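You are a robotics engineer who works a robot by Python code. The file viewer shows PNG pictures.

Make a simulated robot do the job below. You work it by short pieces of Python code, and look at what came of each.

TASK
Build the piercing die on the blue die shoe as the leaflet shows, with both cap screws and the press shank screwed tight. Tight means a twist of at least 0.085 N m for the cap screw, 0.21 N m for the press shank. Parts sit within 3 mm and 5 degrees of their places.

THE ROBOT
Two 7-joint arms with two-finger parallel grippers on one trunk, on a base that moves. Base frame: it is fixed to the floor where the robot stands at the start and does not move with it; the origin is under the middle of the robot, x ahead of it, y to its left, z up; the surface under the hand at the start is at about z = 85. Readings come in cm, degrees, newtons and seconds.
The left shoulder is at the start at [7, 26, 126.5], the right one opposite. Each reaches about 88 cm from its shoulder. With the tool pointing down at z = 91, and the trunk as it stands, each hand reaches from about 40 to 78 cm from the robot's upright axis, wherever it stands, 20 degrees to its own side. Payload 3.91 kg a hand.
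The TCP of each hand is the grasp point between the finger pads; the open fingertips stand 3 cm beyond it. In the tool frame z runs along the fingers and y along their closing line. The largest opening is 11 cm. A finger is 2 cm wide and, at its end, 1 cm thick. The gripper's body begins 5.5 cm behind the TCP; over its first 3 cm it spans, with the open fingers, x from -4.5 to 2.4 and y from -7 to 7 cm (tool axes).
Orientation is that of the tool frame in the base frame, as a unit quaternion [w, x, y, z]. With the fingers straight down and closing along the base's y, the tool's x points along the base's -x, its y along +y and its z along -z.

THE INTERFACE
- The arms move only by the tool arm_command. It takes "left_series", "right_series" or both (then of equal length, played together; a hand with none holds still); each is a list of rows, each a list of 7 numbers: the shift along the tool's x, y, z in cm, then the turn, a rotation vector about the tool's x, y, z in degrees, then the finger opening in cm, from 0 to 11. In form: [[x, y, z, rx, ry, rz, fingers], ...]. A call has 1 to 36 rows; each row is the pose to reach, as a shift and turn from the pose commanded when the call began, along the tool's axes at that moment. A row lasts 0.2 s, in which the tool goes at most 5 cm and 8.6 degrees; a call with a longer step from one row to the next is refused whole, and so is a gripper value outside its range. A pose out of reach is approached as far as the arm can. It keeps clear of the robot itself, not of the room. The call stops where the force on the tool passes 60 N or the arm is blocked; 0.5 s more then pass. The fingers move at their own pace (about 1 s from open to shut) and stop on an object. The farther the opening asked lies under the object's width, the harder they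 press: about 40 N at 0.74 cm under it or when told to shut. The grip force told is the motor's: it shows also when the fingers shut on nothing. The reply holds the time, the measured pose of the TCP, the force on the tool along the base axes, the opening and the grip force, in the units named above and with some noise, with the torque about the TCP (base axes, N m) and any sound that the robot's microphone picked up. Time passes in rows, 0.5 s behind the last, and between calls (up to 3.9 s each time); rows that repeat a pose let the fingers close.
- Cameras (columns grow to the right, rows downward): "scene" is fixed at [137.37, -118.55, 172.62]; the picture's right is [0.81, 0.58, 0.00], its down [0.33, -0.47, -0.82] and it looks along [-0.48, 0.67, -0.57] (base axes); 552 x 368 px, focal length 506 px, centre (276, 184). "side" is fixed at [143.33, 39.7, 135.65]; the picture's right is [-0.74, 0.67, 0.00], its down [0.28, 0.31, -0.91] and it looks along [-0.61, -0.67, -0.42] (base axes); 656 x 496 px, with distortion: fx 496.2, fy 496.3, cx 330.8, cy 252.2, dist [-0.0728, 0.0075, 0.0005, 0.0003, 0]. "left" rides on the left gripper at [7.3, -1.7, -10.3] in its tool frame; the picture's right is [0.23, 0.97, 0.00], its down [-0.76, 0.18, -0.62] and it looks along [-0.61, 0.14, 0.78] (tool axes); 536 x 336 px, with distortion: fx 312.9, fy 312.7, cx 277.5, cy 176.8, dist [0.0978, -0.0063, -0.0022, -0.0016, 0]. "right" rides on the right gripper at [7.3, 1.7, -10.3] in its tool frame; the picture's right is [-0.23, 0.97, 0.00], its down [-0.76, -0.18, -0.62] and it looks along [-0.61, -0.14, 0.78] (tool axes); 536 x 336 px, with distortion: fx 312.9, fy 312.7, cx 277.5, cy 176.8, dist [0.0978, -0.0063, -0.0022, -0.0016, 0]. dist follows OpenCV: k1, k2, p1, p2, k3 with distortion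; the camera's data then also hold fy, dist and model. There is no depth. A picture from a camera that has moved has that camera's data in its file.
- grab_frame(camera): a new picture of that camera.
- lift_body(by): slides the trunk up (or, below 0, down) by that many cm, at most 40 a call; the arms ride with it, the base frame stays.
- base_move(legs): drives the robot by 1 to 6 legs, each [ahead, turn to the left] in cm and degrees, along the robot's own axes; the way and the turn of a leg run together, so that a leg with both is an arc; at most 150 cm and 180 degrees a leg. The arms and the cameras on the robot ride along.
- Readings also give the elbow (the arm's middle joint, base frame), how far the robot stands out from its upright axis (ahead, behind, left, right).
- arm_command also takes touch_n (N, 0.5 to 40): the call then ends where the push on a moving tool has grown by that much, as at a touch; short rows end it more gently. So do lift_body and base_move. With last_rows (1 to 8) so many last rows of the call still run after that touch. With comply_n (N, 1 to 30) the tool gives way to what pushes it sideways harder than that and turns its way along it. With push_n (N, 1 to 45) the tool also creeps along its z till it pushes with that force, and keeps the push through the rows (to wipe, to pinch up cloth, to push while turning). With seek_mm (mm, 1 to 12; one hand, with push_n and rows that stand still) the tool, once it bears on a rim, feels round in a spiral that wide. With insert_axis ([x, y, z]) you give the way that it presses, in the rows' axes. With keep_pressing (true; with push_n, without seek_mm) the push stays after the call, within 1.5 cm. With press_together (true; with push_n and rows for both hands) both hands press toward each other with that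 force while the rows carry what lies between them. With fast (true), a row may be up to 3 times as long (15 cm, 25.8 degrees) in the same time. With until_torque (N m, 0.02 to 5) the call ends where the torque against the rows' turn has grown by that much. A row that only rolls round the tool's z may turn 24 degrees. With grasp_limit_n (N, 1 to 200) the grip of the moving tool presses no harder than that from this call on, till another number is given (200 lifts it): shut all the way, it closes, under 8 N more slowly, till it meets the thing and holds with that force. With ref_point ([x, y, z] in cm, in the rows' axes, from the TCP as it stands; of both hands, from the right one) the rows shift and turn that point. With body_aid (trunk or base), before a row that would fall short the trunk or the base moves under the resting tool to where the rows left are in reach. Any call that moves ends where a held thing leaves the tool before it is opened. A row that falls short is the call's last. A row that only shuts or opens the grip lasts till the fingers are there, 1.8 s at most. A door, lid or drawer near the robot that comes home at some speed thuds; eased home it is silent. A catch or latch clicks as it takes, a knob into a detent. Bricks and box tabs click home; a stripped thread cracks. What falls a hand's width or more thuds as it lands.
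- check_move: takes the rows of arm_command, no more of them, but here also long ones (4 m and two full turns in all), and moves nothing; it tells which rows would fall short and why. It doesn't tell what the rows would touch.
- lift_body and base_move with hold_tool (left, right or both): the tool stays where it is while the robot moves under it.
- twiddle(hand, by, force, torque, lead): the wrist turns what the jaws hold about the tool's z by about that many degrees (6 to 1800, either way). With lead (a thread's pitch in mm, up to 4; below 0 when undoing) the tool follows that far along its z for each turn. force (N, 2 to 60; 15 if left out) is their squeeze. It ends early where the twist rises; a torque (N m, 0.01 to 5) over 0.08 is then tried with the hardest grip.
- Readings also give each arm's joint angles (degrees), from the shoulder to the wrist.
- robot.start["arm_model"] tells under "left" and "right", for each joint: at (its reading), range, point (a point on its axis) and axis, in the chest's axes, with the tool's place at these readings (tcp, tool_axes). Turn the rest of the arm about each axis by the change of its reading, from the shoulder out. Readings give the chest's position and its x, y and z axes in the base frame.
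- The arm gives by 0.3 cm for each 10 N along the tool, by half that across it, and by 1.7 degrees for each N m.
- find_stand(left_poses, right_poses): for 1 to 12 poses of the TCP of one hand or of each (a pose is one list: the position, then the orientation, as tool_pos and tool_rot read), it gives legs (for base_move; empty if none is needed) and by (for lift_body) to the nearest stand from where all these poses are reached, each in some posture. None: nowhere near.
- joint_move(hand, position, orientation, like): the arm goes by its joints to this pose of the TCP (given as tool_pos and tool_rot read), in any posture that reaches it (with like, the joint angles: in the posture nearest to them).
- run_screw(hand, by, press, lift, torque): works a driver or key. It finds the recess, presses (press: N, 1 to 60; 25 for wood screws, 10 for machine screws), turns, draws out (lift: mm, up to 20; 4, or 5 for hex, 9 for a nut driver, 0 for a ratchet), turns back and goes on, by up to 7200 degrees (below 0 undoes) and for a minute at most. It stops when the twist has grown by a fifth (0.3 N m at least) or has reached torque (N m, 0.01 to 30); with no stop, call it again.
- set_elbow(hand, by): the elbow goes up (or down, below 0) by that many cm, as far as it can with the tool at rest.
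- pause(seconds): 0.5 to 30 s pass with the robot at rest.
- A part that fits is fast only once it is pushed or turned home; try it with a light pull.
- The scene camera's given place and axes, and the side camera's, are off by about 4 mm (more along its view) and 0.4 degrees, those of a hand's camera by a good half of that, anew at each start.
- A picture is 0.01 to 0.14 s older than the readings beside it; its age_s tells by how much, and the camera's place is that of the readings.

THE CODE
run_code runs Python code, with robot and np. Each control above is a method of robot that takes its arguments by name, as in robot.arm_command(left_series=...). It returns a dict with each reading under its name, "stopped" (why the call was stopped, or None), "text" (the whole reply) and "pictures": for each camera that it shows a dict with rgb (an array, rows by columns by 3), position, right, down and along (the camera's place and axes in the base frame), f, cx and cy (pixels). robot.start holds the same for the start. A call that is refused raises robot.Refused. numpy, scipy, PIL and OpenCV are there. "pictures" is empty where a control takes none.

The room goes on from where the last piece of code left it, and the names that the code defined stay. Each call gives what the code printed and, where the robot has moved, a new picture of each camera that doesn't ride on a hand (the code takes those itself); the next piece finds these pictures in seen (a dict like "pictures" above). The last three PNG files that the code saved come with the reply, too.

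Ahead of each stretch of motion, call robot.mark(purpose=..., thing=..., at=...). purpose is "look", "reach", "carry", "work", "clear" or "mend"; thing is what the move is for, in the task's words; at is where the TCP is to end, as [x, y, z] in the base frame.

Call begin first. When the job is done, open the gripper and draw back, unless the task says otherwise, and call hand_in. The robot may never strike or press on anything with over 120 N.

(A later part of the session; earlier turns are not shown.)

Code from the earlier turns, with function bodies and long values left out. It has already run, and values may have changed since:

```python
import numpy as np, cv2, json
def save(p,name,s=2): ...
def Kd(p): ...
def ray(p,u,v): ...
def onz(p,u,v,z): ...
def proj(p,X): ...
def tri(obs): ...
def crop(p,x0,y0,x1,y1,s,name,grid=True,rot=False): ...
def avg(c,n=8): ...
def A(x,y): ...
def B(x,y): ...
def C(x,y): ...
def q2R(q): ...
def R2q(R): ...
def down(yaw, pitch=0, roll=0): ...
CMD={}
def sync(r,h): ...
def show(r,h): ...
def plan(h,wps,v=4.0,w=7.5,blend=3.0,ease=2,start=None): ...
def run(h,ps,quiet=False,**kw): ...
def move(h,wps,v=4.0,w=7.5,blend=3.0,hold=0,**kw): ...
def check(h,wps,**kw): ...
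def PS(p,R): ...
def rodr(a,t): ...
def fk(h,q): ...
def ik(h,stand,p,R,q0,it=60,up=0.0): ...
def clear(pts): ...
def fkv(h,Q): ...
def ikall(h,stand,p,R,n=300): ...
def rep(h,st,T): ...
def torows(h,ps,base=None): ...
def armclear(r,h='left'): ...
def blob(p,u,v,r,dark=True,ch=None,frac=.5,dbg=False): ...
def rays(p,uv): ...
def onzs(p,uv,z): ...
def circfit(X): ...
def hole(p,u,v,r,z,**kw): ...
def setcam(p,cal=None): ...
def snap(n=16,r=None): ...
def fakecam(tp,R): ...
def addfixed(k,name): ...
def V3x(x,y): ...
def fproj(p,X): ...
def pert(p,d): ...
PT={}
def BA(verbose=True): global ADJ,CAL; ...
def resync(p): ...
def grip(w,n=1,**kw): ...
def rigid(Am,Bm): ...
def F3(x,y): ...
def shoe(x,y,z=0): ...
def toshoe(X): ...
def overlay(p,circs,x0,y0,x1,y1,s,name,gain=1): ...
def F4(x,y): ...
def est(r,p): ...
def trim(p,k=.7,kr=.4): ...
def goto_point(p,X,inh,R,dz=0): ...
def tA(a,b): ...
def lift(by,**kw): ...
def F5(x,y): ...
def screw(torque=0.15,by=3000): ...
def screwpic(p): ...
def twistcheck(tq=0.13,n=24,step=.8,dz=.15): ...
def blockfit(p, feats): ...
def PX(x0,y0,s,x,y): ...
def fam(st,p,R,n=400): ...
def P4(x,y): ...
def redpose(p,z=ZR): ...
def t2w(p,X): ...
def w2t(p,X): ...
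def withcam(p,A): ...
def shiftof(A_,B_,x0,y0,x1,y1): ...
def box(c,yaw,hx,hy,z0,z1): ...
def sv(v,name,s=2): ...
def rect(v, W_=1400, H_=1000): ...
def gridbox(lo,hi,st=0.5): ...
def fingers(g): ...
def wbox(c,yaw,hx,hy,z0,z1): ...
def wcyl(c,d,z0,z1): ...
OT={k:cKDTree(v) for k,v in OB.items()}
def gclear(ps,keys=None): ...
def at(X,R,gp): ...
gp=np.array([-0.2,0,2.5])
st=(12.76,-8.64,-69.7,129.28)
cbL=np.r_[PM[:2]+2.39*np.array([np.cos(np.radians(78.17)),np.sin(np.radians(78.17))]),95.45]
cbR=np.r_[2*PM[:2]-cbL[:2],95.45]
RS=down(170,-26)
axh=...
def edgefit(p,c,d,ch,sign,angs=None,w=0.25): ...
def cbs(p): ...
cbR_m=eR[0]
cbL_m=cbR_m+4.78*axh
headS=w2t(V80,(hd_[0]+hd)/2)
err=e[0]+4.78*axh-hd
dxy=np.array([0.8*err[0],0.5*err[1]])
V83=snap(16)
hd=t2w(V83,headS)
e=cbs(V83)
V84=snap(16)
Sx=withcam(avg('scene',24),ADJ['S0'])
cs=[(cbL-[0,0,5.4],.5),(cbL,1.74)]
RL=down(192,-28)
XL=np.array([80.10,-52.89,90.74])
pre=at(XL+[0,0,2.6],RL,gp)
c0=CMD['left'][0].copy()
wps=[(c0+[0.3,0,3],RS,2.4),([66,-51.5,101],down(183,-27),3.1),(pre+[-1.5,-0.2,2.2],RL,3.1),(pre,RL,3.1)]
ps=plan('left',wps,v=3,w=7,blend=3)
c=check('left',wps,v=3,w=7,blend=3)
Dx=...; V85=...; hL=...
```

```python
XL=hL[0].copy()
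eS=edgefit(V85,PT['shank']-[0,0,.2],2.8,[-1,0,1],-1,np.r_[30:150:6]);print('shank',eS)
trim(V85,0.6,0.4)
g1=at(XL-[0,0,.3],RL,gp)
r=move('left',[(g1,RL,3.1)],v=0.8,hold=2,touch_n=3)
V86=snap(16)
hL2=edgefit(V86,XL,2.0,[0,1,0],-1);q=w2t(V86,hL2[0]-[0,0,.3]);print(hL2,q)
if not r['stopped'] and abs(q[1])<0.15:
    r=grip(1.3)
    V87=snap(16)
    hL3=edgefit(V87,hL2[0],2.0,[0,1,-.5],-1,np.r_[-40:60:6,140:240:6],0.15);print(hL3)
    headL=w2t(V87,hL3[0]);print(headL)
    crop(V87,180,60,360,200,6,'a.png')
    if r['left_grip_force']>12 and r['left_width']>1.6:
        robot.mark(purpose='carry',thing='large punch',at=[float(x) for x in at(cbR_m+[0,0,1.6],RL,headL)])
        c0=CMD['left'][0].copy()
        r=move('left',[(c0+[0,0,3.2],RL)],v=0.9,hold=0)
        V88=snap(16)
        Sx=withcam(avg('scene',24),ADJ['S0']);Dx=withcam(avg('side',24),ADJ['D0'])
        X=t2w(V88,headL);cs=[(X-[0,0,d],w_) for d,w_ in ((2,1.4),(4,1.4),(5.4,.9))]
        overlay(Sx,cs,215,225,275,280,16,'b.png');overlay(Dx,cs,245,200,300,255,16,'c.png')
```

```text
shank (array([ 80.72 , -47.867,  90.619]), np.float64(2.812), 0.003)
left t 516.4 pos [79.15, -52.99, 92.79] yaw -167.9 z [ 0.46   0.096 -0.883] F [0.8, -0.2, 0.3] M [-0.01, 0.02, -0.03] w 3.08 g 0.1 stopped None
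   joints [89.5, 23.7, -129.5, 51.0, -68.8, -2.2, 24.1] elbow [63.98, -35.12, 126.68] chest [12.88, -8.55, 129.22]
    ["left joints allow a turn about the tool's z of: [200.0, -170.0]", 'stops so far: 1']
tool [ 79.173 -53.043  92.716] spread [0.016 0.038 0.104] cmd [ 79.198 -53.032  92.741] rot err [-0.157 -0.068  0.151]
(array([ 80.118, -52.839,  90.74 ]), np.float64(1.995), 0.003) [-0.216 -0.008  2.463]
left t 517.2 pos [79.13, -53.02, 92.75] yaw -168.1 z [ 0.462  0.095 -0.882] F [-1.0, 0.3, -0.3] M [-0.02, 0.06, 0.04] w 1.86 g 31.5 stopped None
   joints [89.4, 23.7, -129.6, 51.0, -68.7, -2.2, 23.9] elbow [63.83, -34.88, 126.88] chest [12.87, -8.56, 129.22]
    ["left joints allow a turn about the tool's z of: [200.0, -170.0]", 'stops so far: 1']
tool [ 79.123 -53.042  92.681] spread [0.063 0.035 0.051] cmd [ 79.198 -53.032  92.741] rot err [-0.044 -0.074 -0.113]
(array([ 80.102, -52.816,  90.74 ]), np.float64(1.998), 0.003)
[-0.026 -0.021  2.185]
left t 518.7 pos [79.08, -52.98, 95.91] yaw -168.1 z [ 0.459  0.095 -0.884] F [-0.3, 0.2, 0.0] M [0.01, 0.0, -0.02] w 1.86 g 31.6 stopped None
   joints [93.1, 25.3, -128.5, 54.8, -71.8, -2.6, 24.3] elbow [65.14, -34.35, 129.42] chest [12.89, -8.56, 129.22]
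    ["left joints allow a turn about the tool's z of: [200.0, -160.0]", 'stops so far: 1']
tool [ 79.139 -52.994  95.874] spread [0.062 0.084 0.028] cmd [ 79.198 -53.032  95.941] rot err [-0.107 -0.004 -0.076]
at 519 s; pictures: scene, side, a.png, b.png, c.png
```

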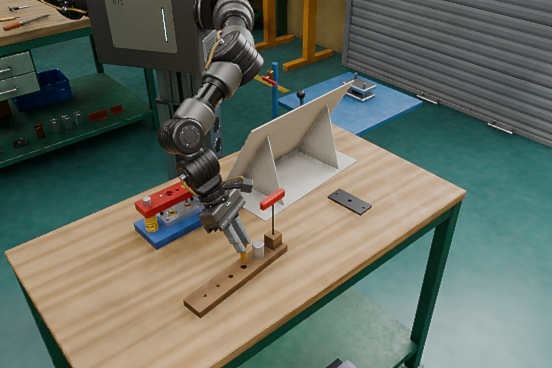

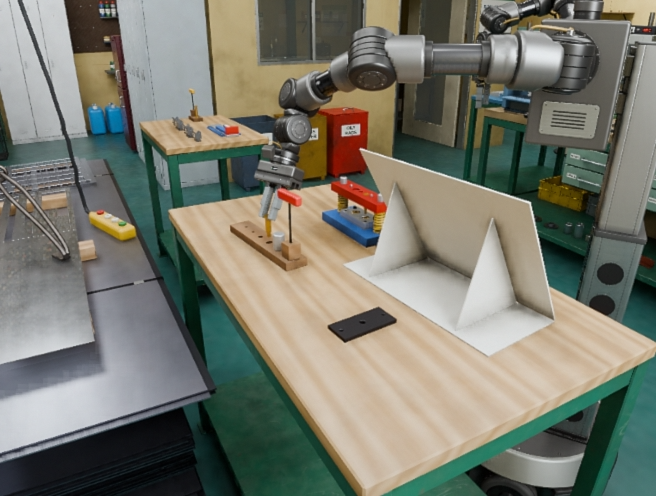

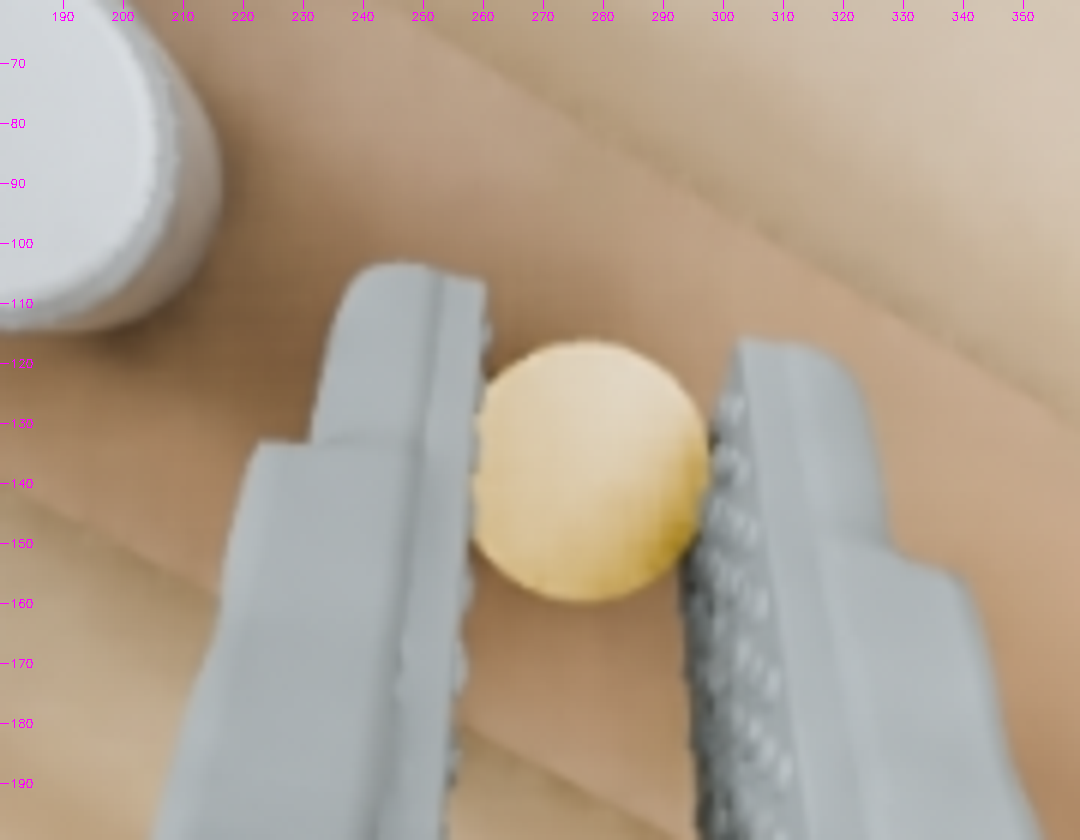

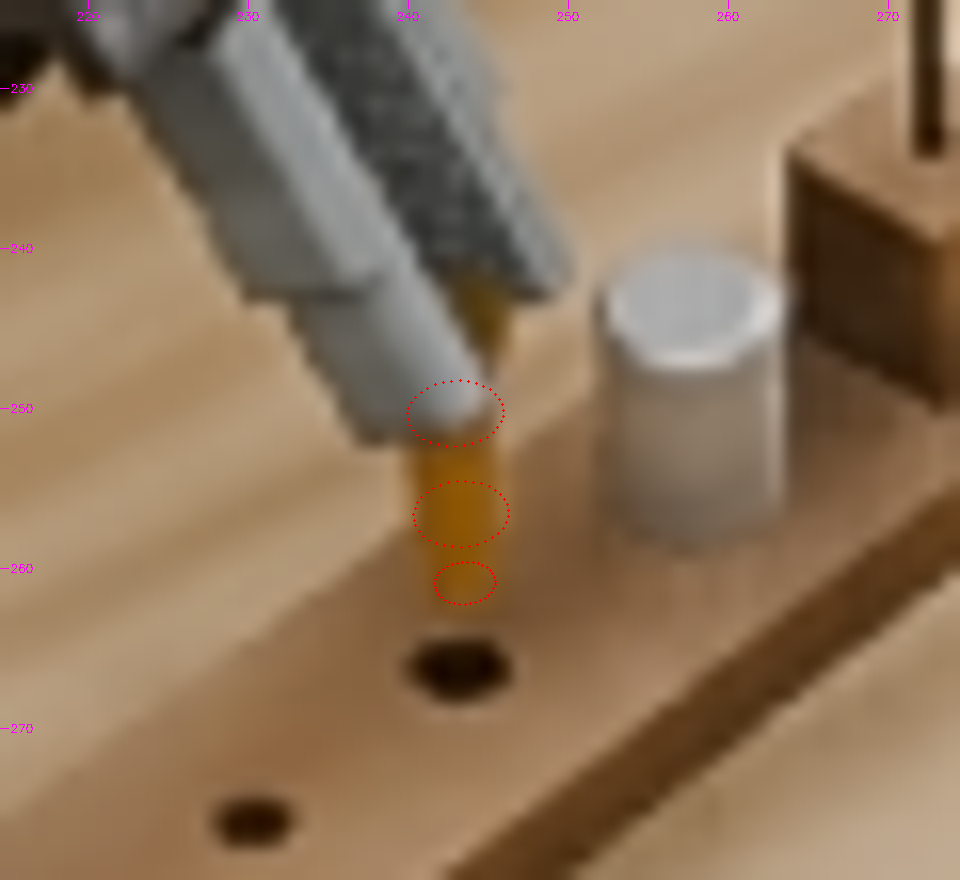

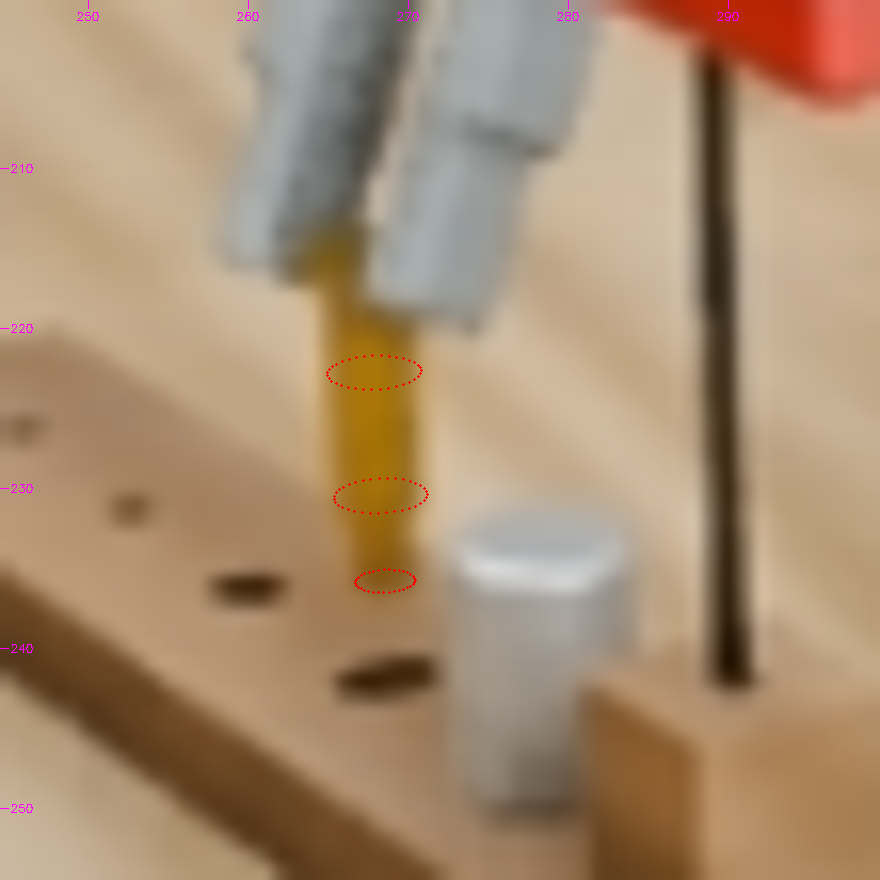

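```python
cbR_m=np.array([53.49,-49.92,95.45]);cbL_m=cbR_m+4.78*axh
c0=CMD['left'][0].copy()
tg=at(cbR_m+[0.0,0.0,5.4+0.5],RL,headL);print(tg)
wps=[(c0+[-3.5,-0.3,4.5],RL),([62,-51.3,tg[2]+2.2],RL),(tg+[0,0,1.6],RL)]
ps=plan('left',wps,v=3,blend=4);gclear(ps,['key','leaf','posts','holder'])
ps+=plan('left',[(tg,RL)],v=0.8,ease=1,start=ps[-1]);ps+=[ps[-1]]*2
c=robot.check_move(left_series=torows('left',ps));print(c['text'])
if 'every row' in c['text']:
    r=run('left',ps)
    V89=snap(16)
    hd=t2w(V89,headL);print(hd,toshoe(hd))
    eL=edgefit(V89,cbL_m,1.6,[0,1,0],-1,None,0.2);print(eL,'err',eL[0]-4.78*axh-hd)
    overlay(V89,[(cbL_m,1.6),(cbR_m,2.1),(cbR_m+2.39*axh,1.03)],130,50,400,220,4,'a.png')
```

```text
[ 52.514 -50.149 103.292]
{'key': (3.4, 0), 'leaf': (11.8, 5), 'posts': (5.9, 12), 'holder': (6.2, 12)}
every row is in reach
left t 522.4 pos [52.43, -50.04, 102.94] yaw -168.1 z [ 0.459  0.095 -0.884] F [1.1, 0.8, -0.7] M [0.0, 0.01, 0.03] w 1.85 g 31.4 stopped None
   joints [112.0, 4.9, -134.6, 100.3, -73.2, 10.2, 78.0] elbow [53.21, -39.38, 141.94] chest [12.77, -8.6, 129.37]
    ["left joints allow a turn about the tool's z of: [250.0, -90.0]", 'stops so far: 1']
tool [ 52.408 -50.056 102.981] spread [0.016 0.017 0.059] cmd [ 52.514 -50.149 103.292] rot err [-0.117  0.006 -0.07 ]
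[ 53.385 -49.832 101.038] [[-0.065 -2.325 13.598]]
(array([ 54.386, -45.284,  95.45 ]), np.float64(1.587), 0.005) err [ 0.022 -0.131 -5.588]
at 522 s; pictures: scene, side, a.png
```

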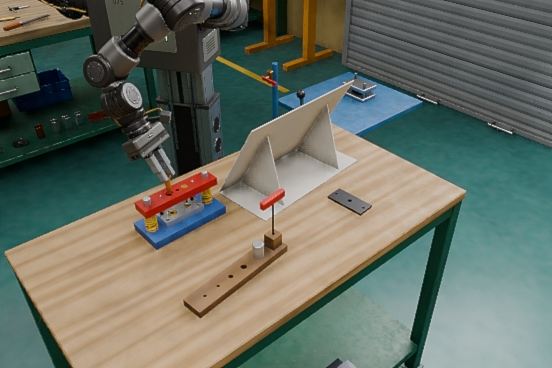

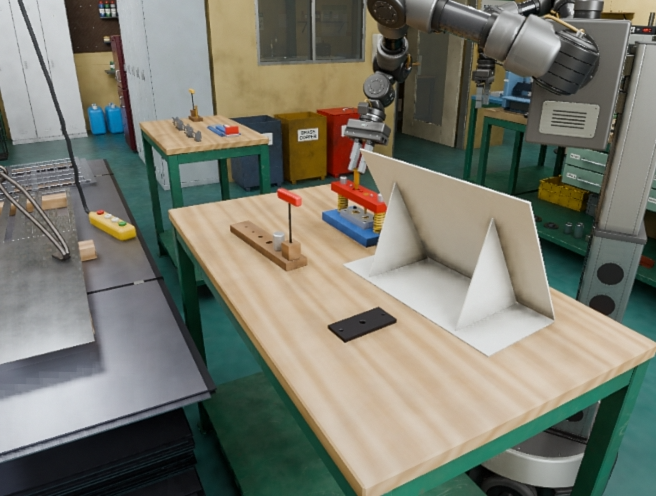

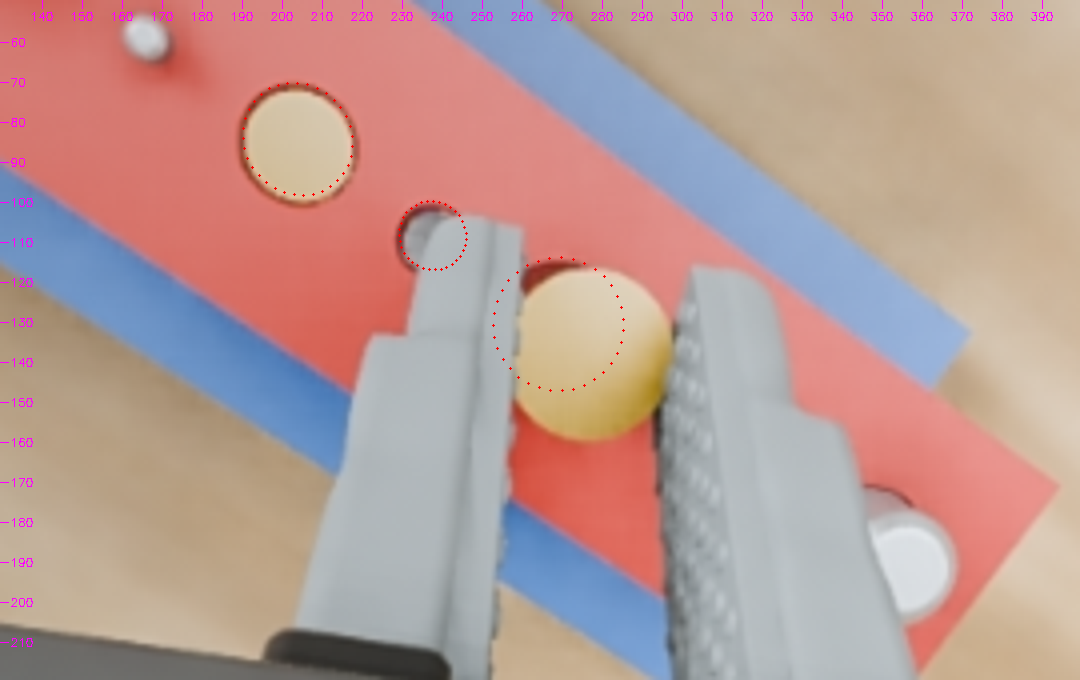

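```python
def errR(V):
    hd=t2w(V,headL);e=edgefit(V,eL[0],1.6,[0,1,0],-1,None,0.2);return e[0]-4.78*axh-hd,hd
c0=CMD['left'][0].copy()
r=move('left',[(c0+[-0.04,-0.07,-0.4],RL),(c0+[-0.04,-0.07,-1.7],RL)],v=0.35,blend=0.2,hold=1,touch_n=4)
V90=snap(16);err,hd=errR(V90);print(err,hd)
if not r['stopped'] and np.hypot(*err[:2])<0.15:
    c0=CMD['left'][0].copy();dxy=0.7*err[:2]
    r=move('left',[(c0+[*dxy,-0.2],RL),(c0+[*dxy,-(hd[2]-97.15)],RL)],v=0.3,blend=0.15,hold=1,touch_n=4)
    V91=snap(16);err,hd=errR(V91);print(err,hd)
    crop(V91,150,50,400,200,4,'a.png')
Sx=withcam(avg('scene',24),ADJ['S0']);Dx=withcam(avg('side',24),ADJ['D0'])
cs=[(hd-[0,0,5.4],.9),(cbR,2.1)]
overlay(Sx,cs,145,165,205,220,16,'b.png');overlay(Dx,cs,330,165,385,220,16,'c.png')
```

```text
left t 524.3 pos [52.26, -50.16, 101.4] yaw -168.1 z [ 0.459  0.095 -0.884] F [-0.3, -0.4, -0.8] M [0.0, -0.01, -0.01] w 1.85 g 31.7 stopped None
   joints [109.9, 4.4, -135.1, 99.1, -72.7, 8.9, 78.2] elbow [52.86, -40.16, 140.45] chest [12.76, -8.61, 129.37]
    ["left joints allow a turn about the tool's z of: [250.0, -90.0]", 'stops so far: 1']
tool [ 52.302 -50.146 101.402] spread [0.047 0.012 0.007] cmd [ 52.474 -50.219 101.592] rot err [-0.077  0.002 -0.08 ]
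[ 0.138 -0.008 -4.011] [ 53.278 -49.921  99.461]
left t 526.6 pos [52.58, -50.1, 99.32] yaw -168.2 z [ 0.462  0.097 -0.882] F [0.4, 0.9, 0.2] M [0.05, 0.0, 0.03] w 1.85 g 31.7 stopped None
   joints [107.2, 4.1, -135.9, 97.5, -72.0, 7.0, 78.1] elbow [53.3, -40.69, 138.43] chest [12.76, -8.61, 129.37]
    ["left joints allow a turn about the tool's z of: [250.0, -90.0]", 'stops so far: 1']
tool [ 52.486 -50.167  99.253] spread [0.066 0.047 0.066] cmd [ 52.571 -50.225  99.281] rot err [ 0.014 -0.074 -0.118]
[-0.005  0.014 -1.863] [ 53.466 -49.939  97.313]
at 527 s; pictures: scene, side, a.png, b.png, c.png
```

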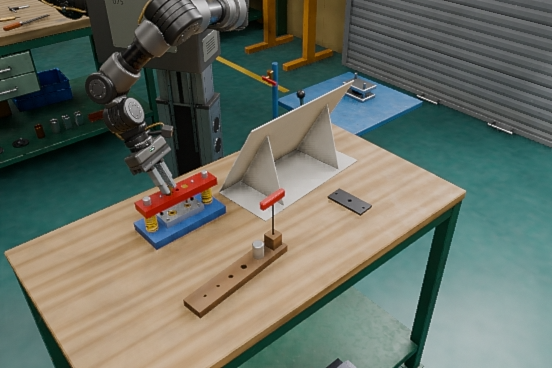

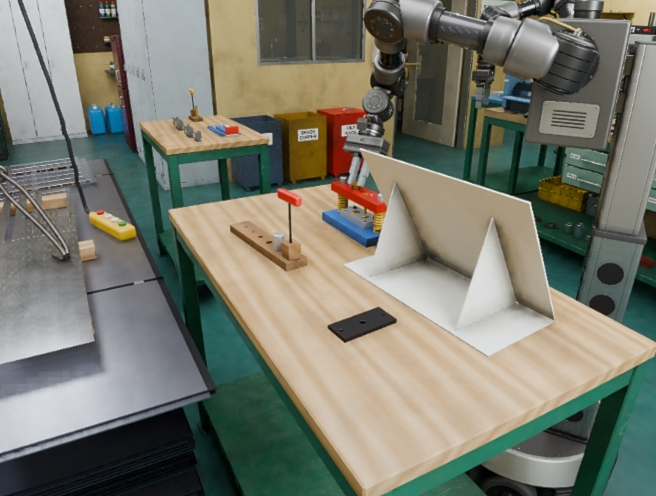

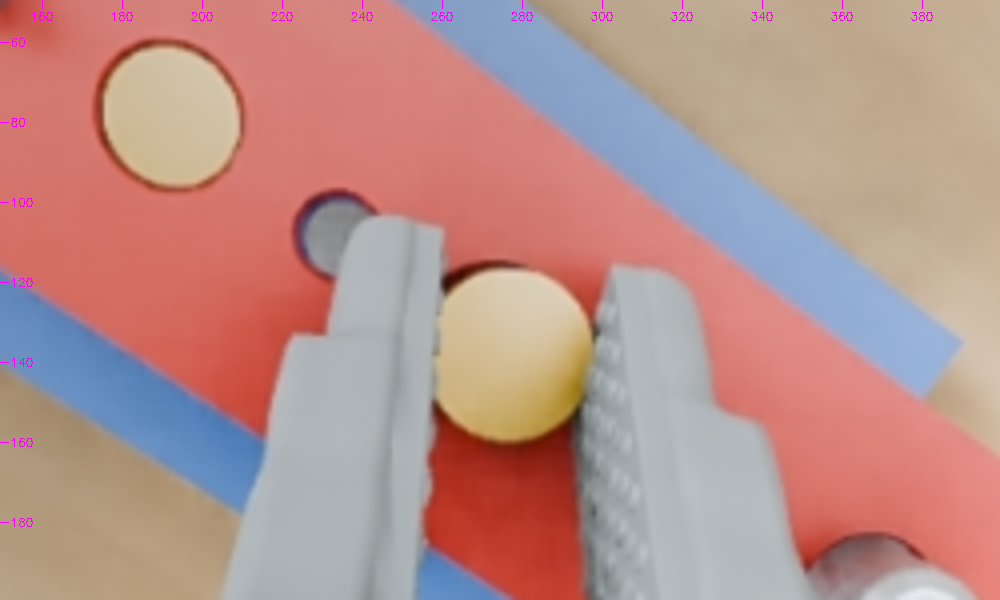

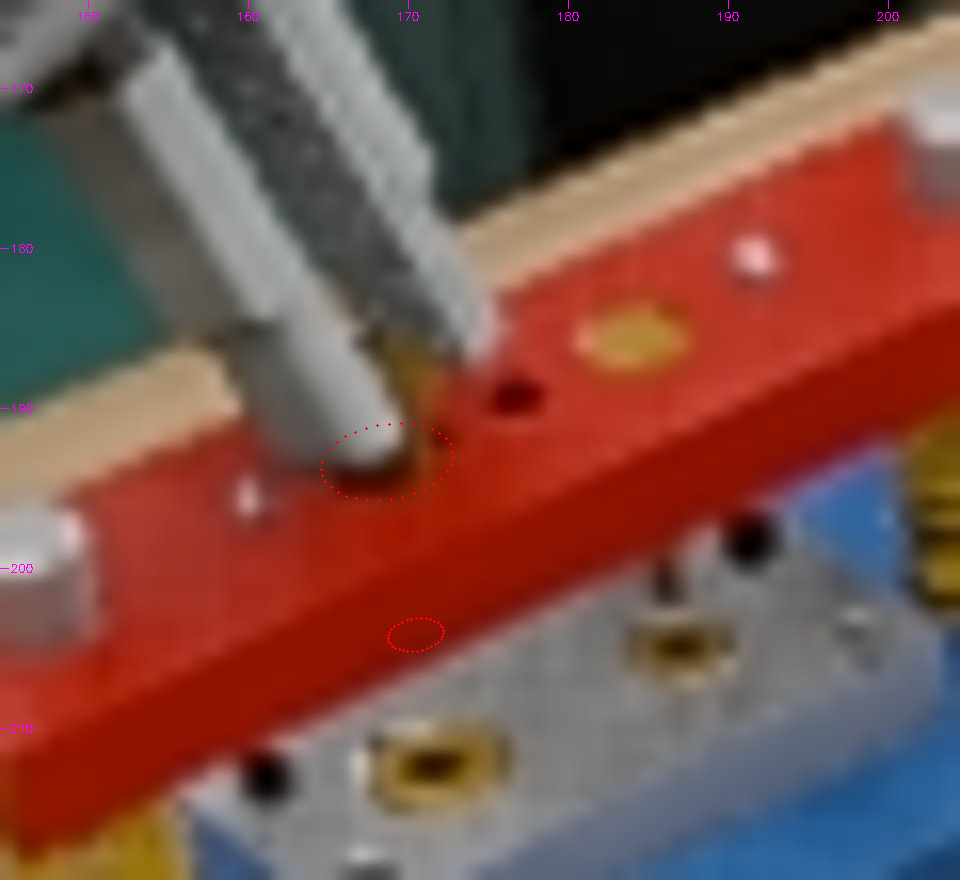

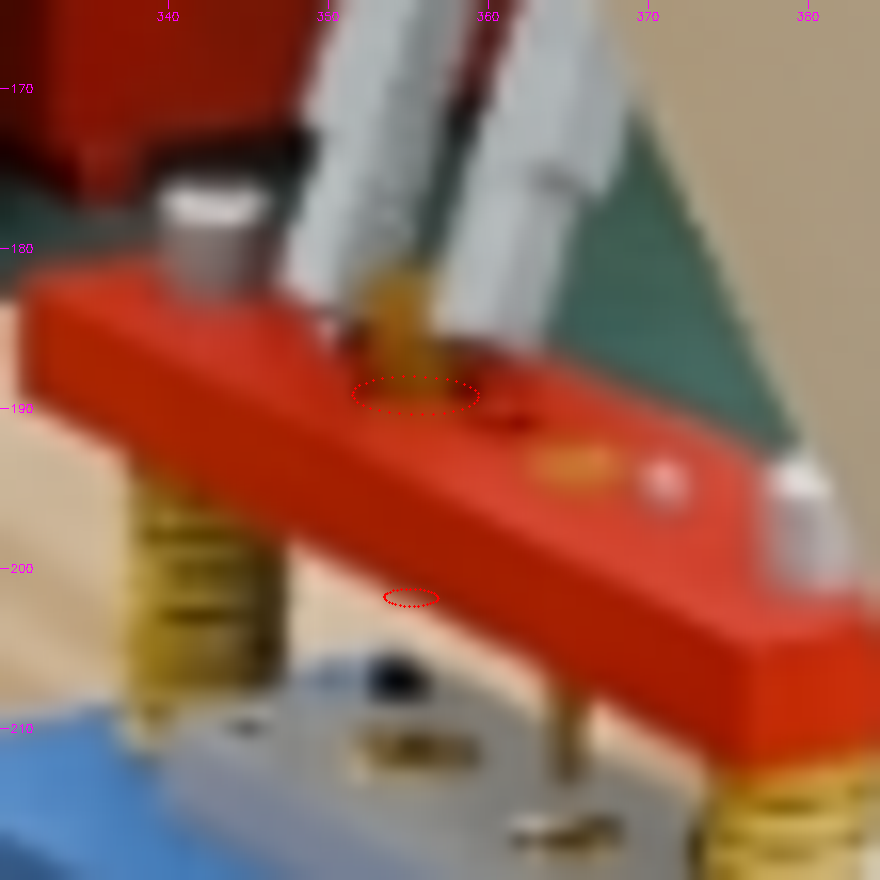

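```python
robot.mark(purpose='clear',thing='large punch',at=[float(x) for x in CMD['left'][0]])
r=grip(2.7)
V92=snap(16)
print(edgefit(V92,cbR_m,2.0,[0,1,0],-1,None,0.15))
overlay(V92,[(cbR_m,2.0)],150,50,400,200,4,'a.png')
Sx=withcam(avg('scene',24),ADJ['S0']);Dx=withcam(avg('side',24),ADJ['D0'])
cs=[(cbR-[0,0,5.4],.9),(cbR,2.1)]
overlay(Sx,cs,145,165,205,220,16,'b.png');overlay(Dx,cs,330,165,385,220,16,'c.png')
OT.pop('pL',None)
RB=down(171.4)
c0=CMD['left'][0].copy()
wps=[(c0+[0.5,0,3.5],RL,2.8),([66,-51.5,106.5],down(182,-14),4.5),([79,-49,109],down(175,-4),6),([87.5,-37,108.5],down(172),7.2),([88.5,-22,100],RB,7.2),([87.25,-13.67,93],RB,7.2),([87.25,-13.67,91.5],RB,7.2)]
ps=plan('left',wps,v=3.5,w=7,blend=5);print(len(ps));gclear(ps)
c=check('left',wps,v=3.5,w=7,blend=5)
for p_,R_,g_ in ps[8::4]: print(np.round(p_),fam(st,p_,R_))
```

```text
left t 527.4 pos [52.57, -50.12, 99.31] yaw -168.2 z [ 0.462  0.097 -0.882] F [-0.2, -0.1, -0.1] M [-0.01, 0.0, -0.03] w 2.67 g 0.1 stopped None
   joints [107.1, 4.0, -135.9, 97.4, -72.0, 7.0, 78.1] elbow [53.05, -40.54, 138.35] chest [12.76, -8.61, 129.37]
    ["left joints allow a turn about the tool's z of: [250.0, -90.0]", 'stops so far: 1']
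tool [ 52.458 -50.185  99.224] spread [0.082 0.046 0.065] cmd [ 52.571 -50.225  99.281] rot err [ 0.025 -0.082 -0.127]
(array([ 53.443, -49.927,  95.45 ]), np.float64(2.006), 0.004)
24
{'key': (3.6, 11), 'blk': (13.3, 15), 'leaf': (9.1, 8), 'posts': (3.3, 0), 'holder': (2.3, 0), 'shank': (14.8, 7)}
every row is in reach
[ 77. -49. 109.] [([119, 35, -145, 77, -60, 26, 14], 23, [69, -26, 143]), ([108, 41, -115, 70, -82, 11, 2], 23, [71, -26, 137])]
[ 85. -40. 109.] [([121, 49, -145, 71, -67, 28, -10], 23, [73, -19, 141]), ([112, 53, -122, 65, -82, 17, -18], 23, [75, -18, 137])]
[ 88. -29. 104.] [([125, 67, -145, 80, -70, 17, -19], 21, [77, -8, 137]), ([110, 71, -119, 77, -82, 9, -24], 21, [77, -8, 133])]
[ 88. -18.  96.] [([127, 85, -145, 87, -72, 4, -28], 17, [77, 2, 130]), ([50, 87, -60, 85, -80, -1, -31], 16, [77, 2, 127])]
at 527 s; pictures: scene, side, a.png, b.png, c.png
```

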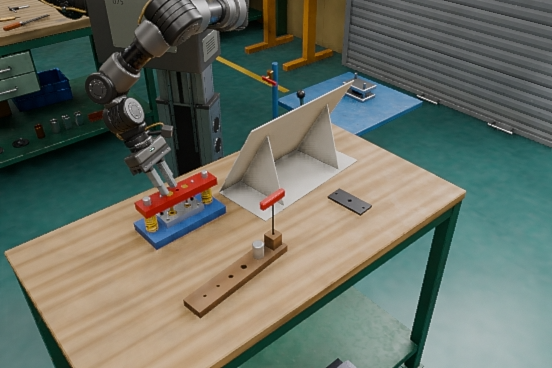

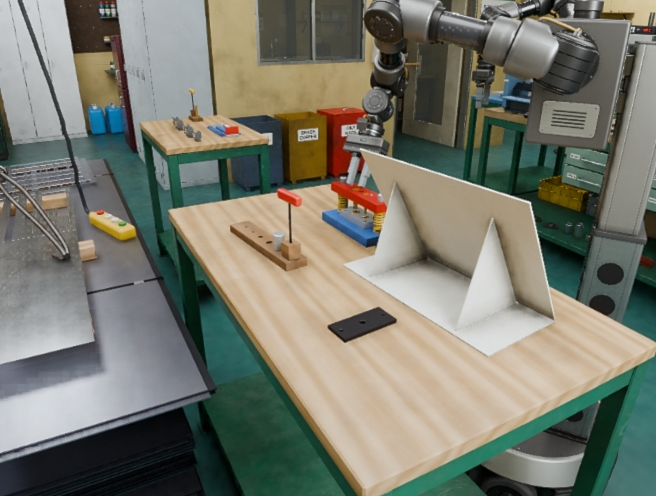

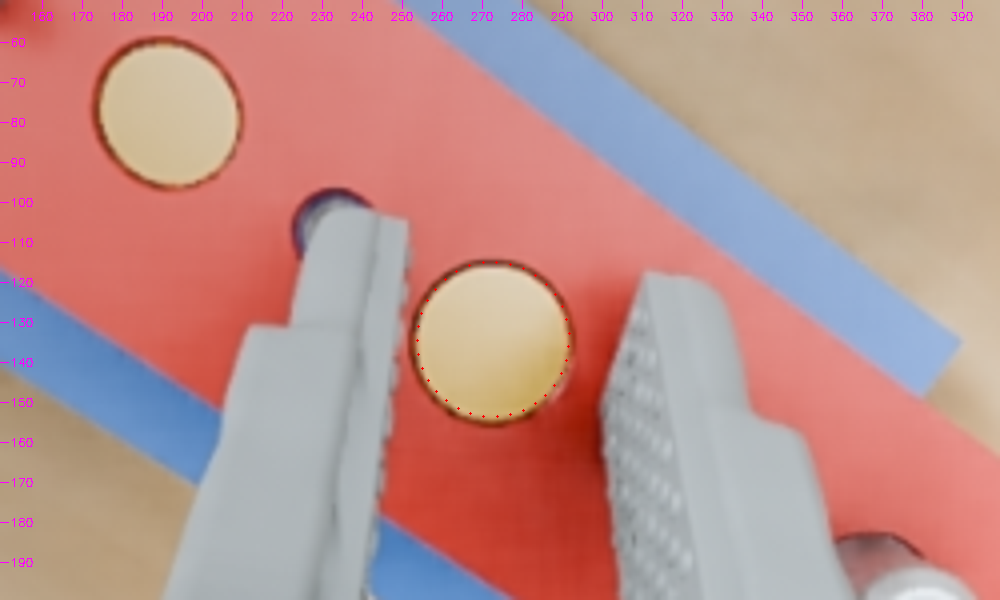

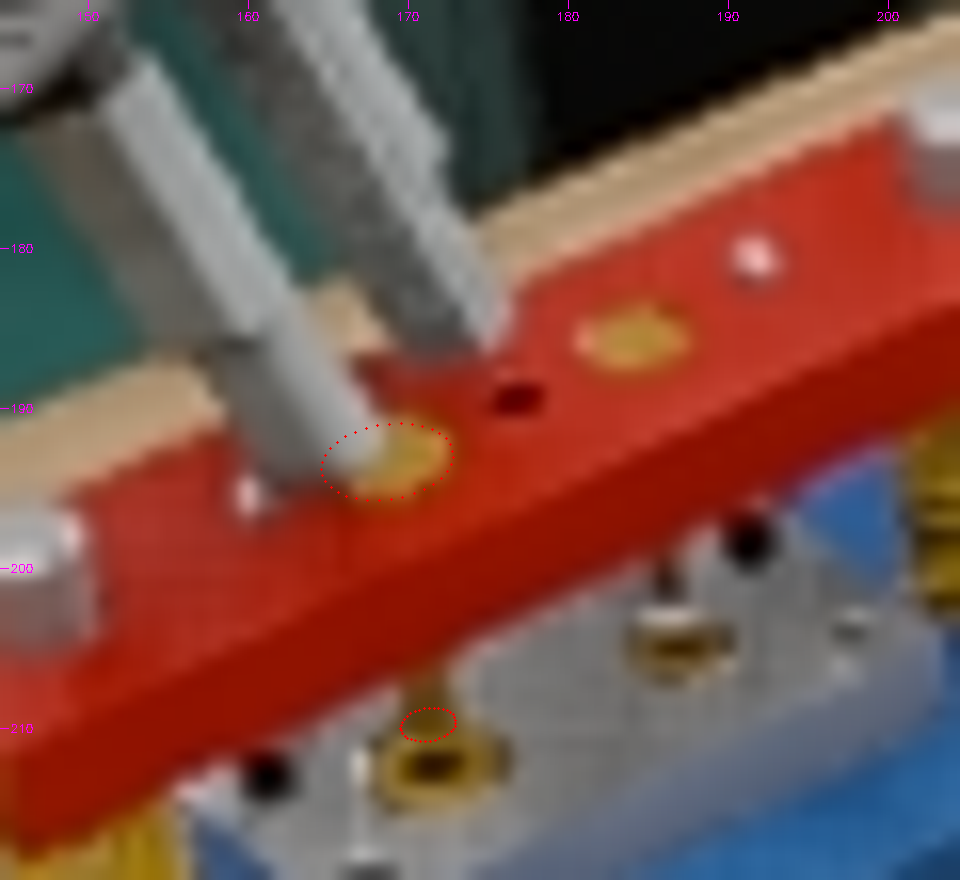

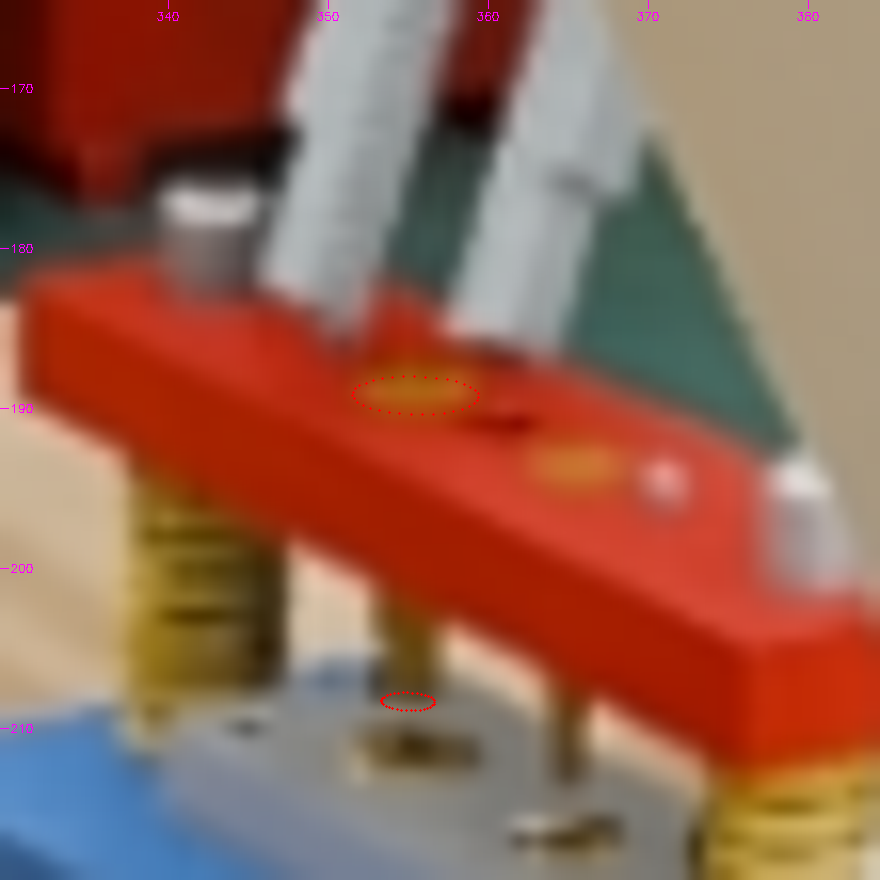

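```python
robot.mark(purpose='reach',thing='backing plate',at=[87.25,-13.67,88.3])
r=move('left',wps,v=3.5,w=7,blend=5,hold=2)
print(armclear(r))
V93=snap(16)
ZB=85.72
overlay(V93,[(np.r_[PT[k][:2],ZB],d) for k,d in (('blc',1.1),('blh1',.65),('blh2',.65))],130,0,430,230,4,'a.png',gain=1.3)
```

```text
left t 532.9 pos [87.21, -13.73, 91.61] yaw 171.3 z [ 0.     0.002 -1.   ] F [-0.1, 0.3, 0.0] M [0.01, -0.01, 0.01] w 7.18 g 0.0 stopped None
   joints [107.7, 89.9, -132.4, 87.7, -65.4, 0.9, -31.0] elbow [76.15, 4.47, 128.11] chest [12.82, -8.53, 129.15]
    ["left joints allow a turn about the tool's z of: [140.0, -200.0]", 'stops so far: 1']
14.713652181313337
tool [ 87.309 -13.818  91.498] spread [0.079 0.077 0.085] cmd [ 87.25 -13.67  91.5 ] rot err [ 0.12  -0.053 -0.082]
at 533 s; pictures: scene, side, a.png
```

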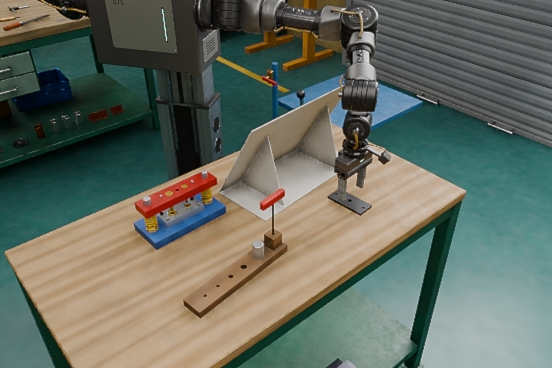

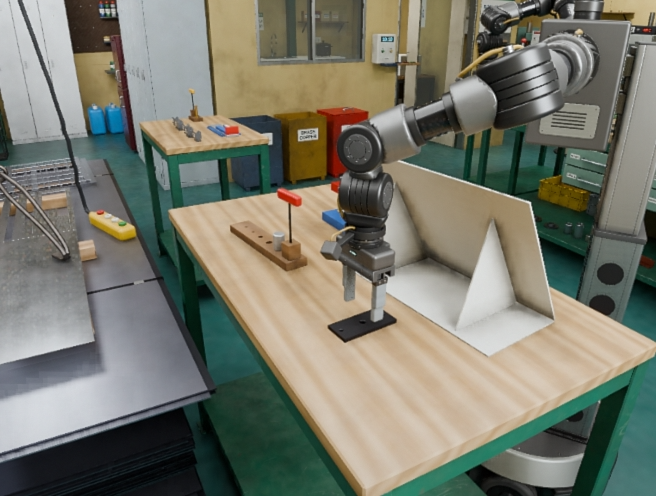

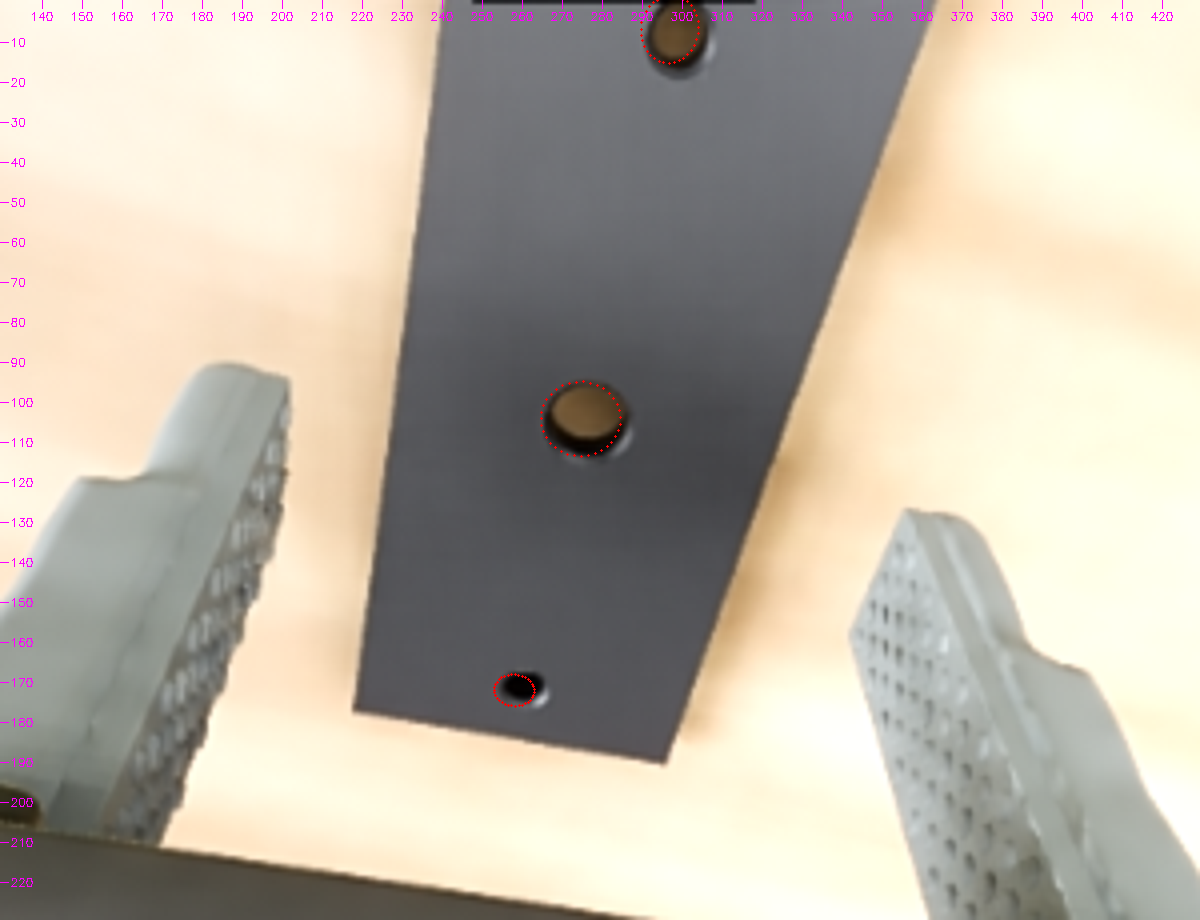

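```python
from scipy.ndimage import map_coordinates,gaussian_filter1d
def lineedge(p,c,yaw,off,ts,z,ch,sign,w=0.4,along=True):
    a=np.array([np.cos(np.radians(yaw)),np.sin(np.radians(yaw))]);n=np.array([-a[1],a[0]])
    if not along: a,n=n,a
    g=np.asarray(p['rgb'],np.float32)@np.array(ch,np.float32);out=[]
    for t in ts:
        s=off+np.sign(off)*np.linspace(-w,w,81);X=np.c_[c[:2]+t*a+s[:,None]*n,np.full(81,z)]
        q=proj(p,X);v=map_coordinates(g,[q[:,1],q[:,0]],order=3);i=np.argmax(sign*gaussian_filter1d(v,2,order=1));out.append(s[i])
    k=np.polyfit(ts,out,1);return round(k[1],3),round(np.degrees(k[0]),2),round(np.std(out-np.polyval(k,ts)),3)
def platefit(p,c,yaw,z,ts=np.linspace(-5,4,19),ch=[1,0,0]):
    a=lineedge(p,c,yaw,2.68,ts,z,ch,1);b=lineedge(p,c,yaw,-2.68,ts,z,ch,1);e=lineedge(p,c,yaw,-5.85,np.linspace(-2,2,9),z,ch,1,along=False)
    h=edgefit(p,np.r_[c[:2],z],1.15,[1,1,1],1,None,0.2)
    print(a,b,e,'width',a[0]-b[0],h)
    n=np.array([-np.sin(np.radians(yaw)),np.cos(np.radians(yaw))])
    return c[:2]+n*(a[0]+b[0])/2,yaw+(a[1]+b[1])/2
cB,yB=platefit(V93,PT['blc'],-8.6,ZB);print(cB,yB)
for k,(u,v) in dict(c=(276.3,104.6),far=(260,171.8),near=(299,9)).items(): print(k,onz(V93,u,v,ZB))
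crop(V93,240,80,320,190,9,'a.png')
```

```text
(np.float64(2.554), np.float64(0.14), np.float64(0.006)) (np.float64(-2.804), np.float64(0.01), np.float64(0.006)) (np.float64(-5.892), np.float64(-0.15), np.float64(0.013)) width 5.358 (array([ 87.272, -13.762,  85.72 ]), np.float64(1.143), 0.011)
[ 87.236 -13.796] -8.525
c [ 87.251 -13.761  85.72 ]
far [ 82.479 -13.04   85.72 ]
near [ 91.92  -14.462  85.72 ]
at 533 s; pictures: a.png
```

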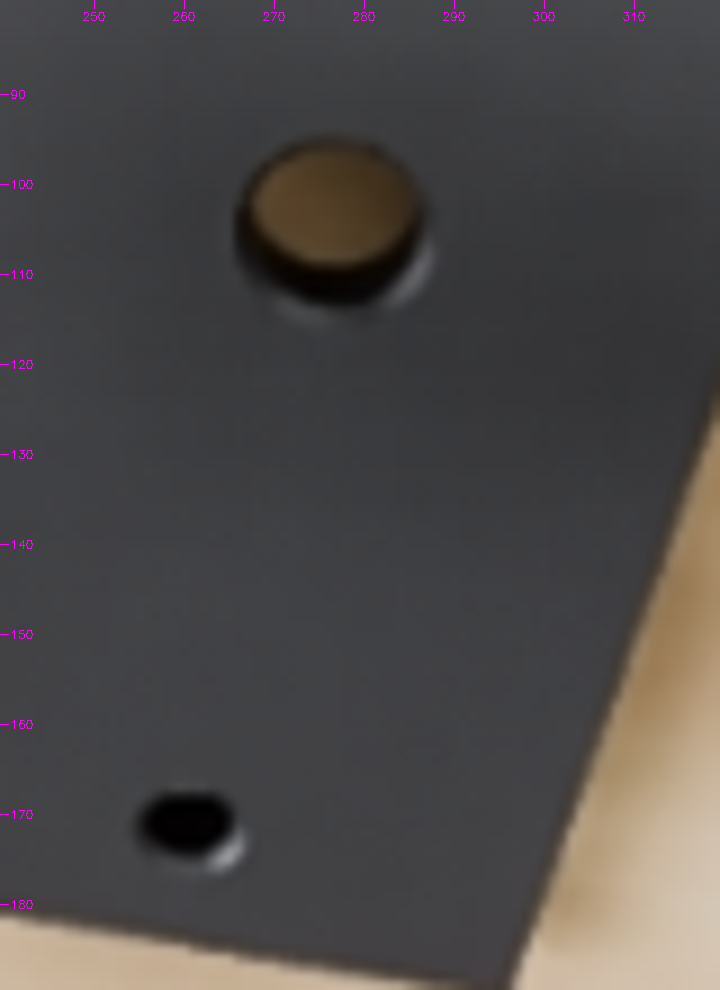

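```python
trim(V93,0.5,0.3)
RB=down(171.47)
r=move('left',[([87.245,-13.78,89.0],RB,7.2)],v=0.9,hold=0,touch_n=3) if False else None
ps=plan('left',[([87.245,-13.78,88.9],RB,7.2)],v=0.8,ease=1)
ps+=plan('left',[([87.245,-13.78,88.27],RB,7.2)],v=0.25,ease=0,start=ps[-1]);ps+=[ps[-1]]*2
r=run('left',ps,touch_n=3)
V94=snap(16)
cB2,yB2=platefit(V94,np.r_[87.245,-13.78],-8.55,ZB);print(cB2,yB2,w2t(V94,[*cB2,ZB]))
sv(V94,'a.png',2)
Dx=withcam(avg('side',24),ADJ['D0']);crop(Dx,320,290,410,350,10,'b.png')
```

```text
left t 535.3 pos [87.25, -13.72, 88.29] yaw 171.3 z [-0.002  0.004 -1.   ] F [0.3, -0.1, -0.2] M [-0.05, 0.03, -0.01] w 7.18 g 0.0 stopped None
   joints [101.6, 86.9, -135.8, 85.8, -56.0, 3.0, -29.4] elbow [76.68, 2.5, 128.0] chest [12.84, -8.58, 129.15]
    ["left joints allow a turn about the tool's z of: [140.0, -200.0]", 'stops so far: 1']
tool [ 87.292 -13.733  88.228] spread [0.04  0.022 0.049] cmd [ 87.245 -13.78   88.27 ] rot err [ 0.154  0.087 -0.154]
(np.float64(2.701), np.float64(0.14), np.float64(0.01)) (np.float64(-2.664), np.float64(0.0), np.float64(0.007)) (np.float64(-5.947), np.float64(-0.04), np.float64(0.007)) width 5.365 (array([ 87.252, -13.719,  85.72 ]), np.float64(1.136), 0.013)
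[ 87.248 -13.762] -8.48 [-0.035  0.041  2.508]
at 535 s; pictures: scene, side, a.png, b.png
```

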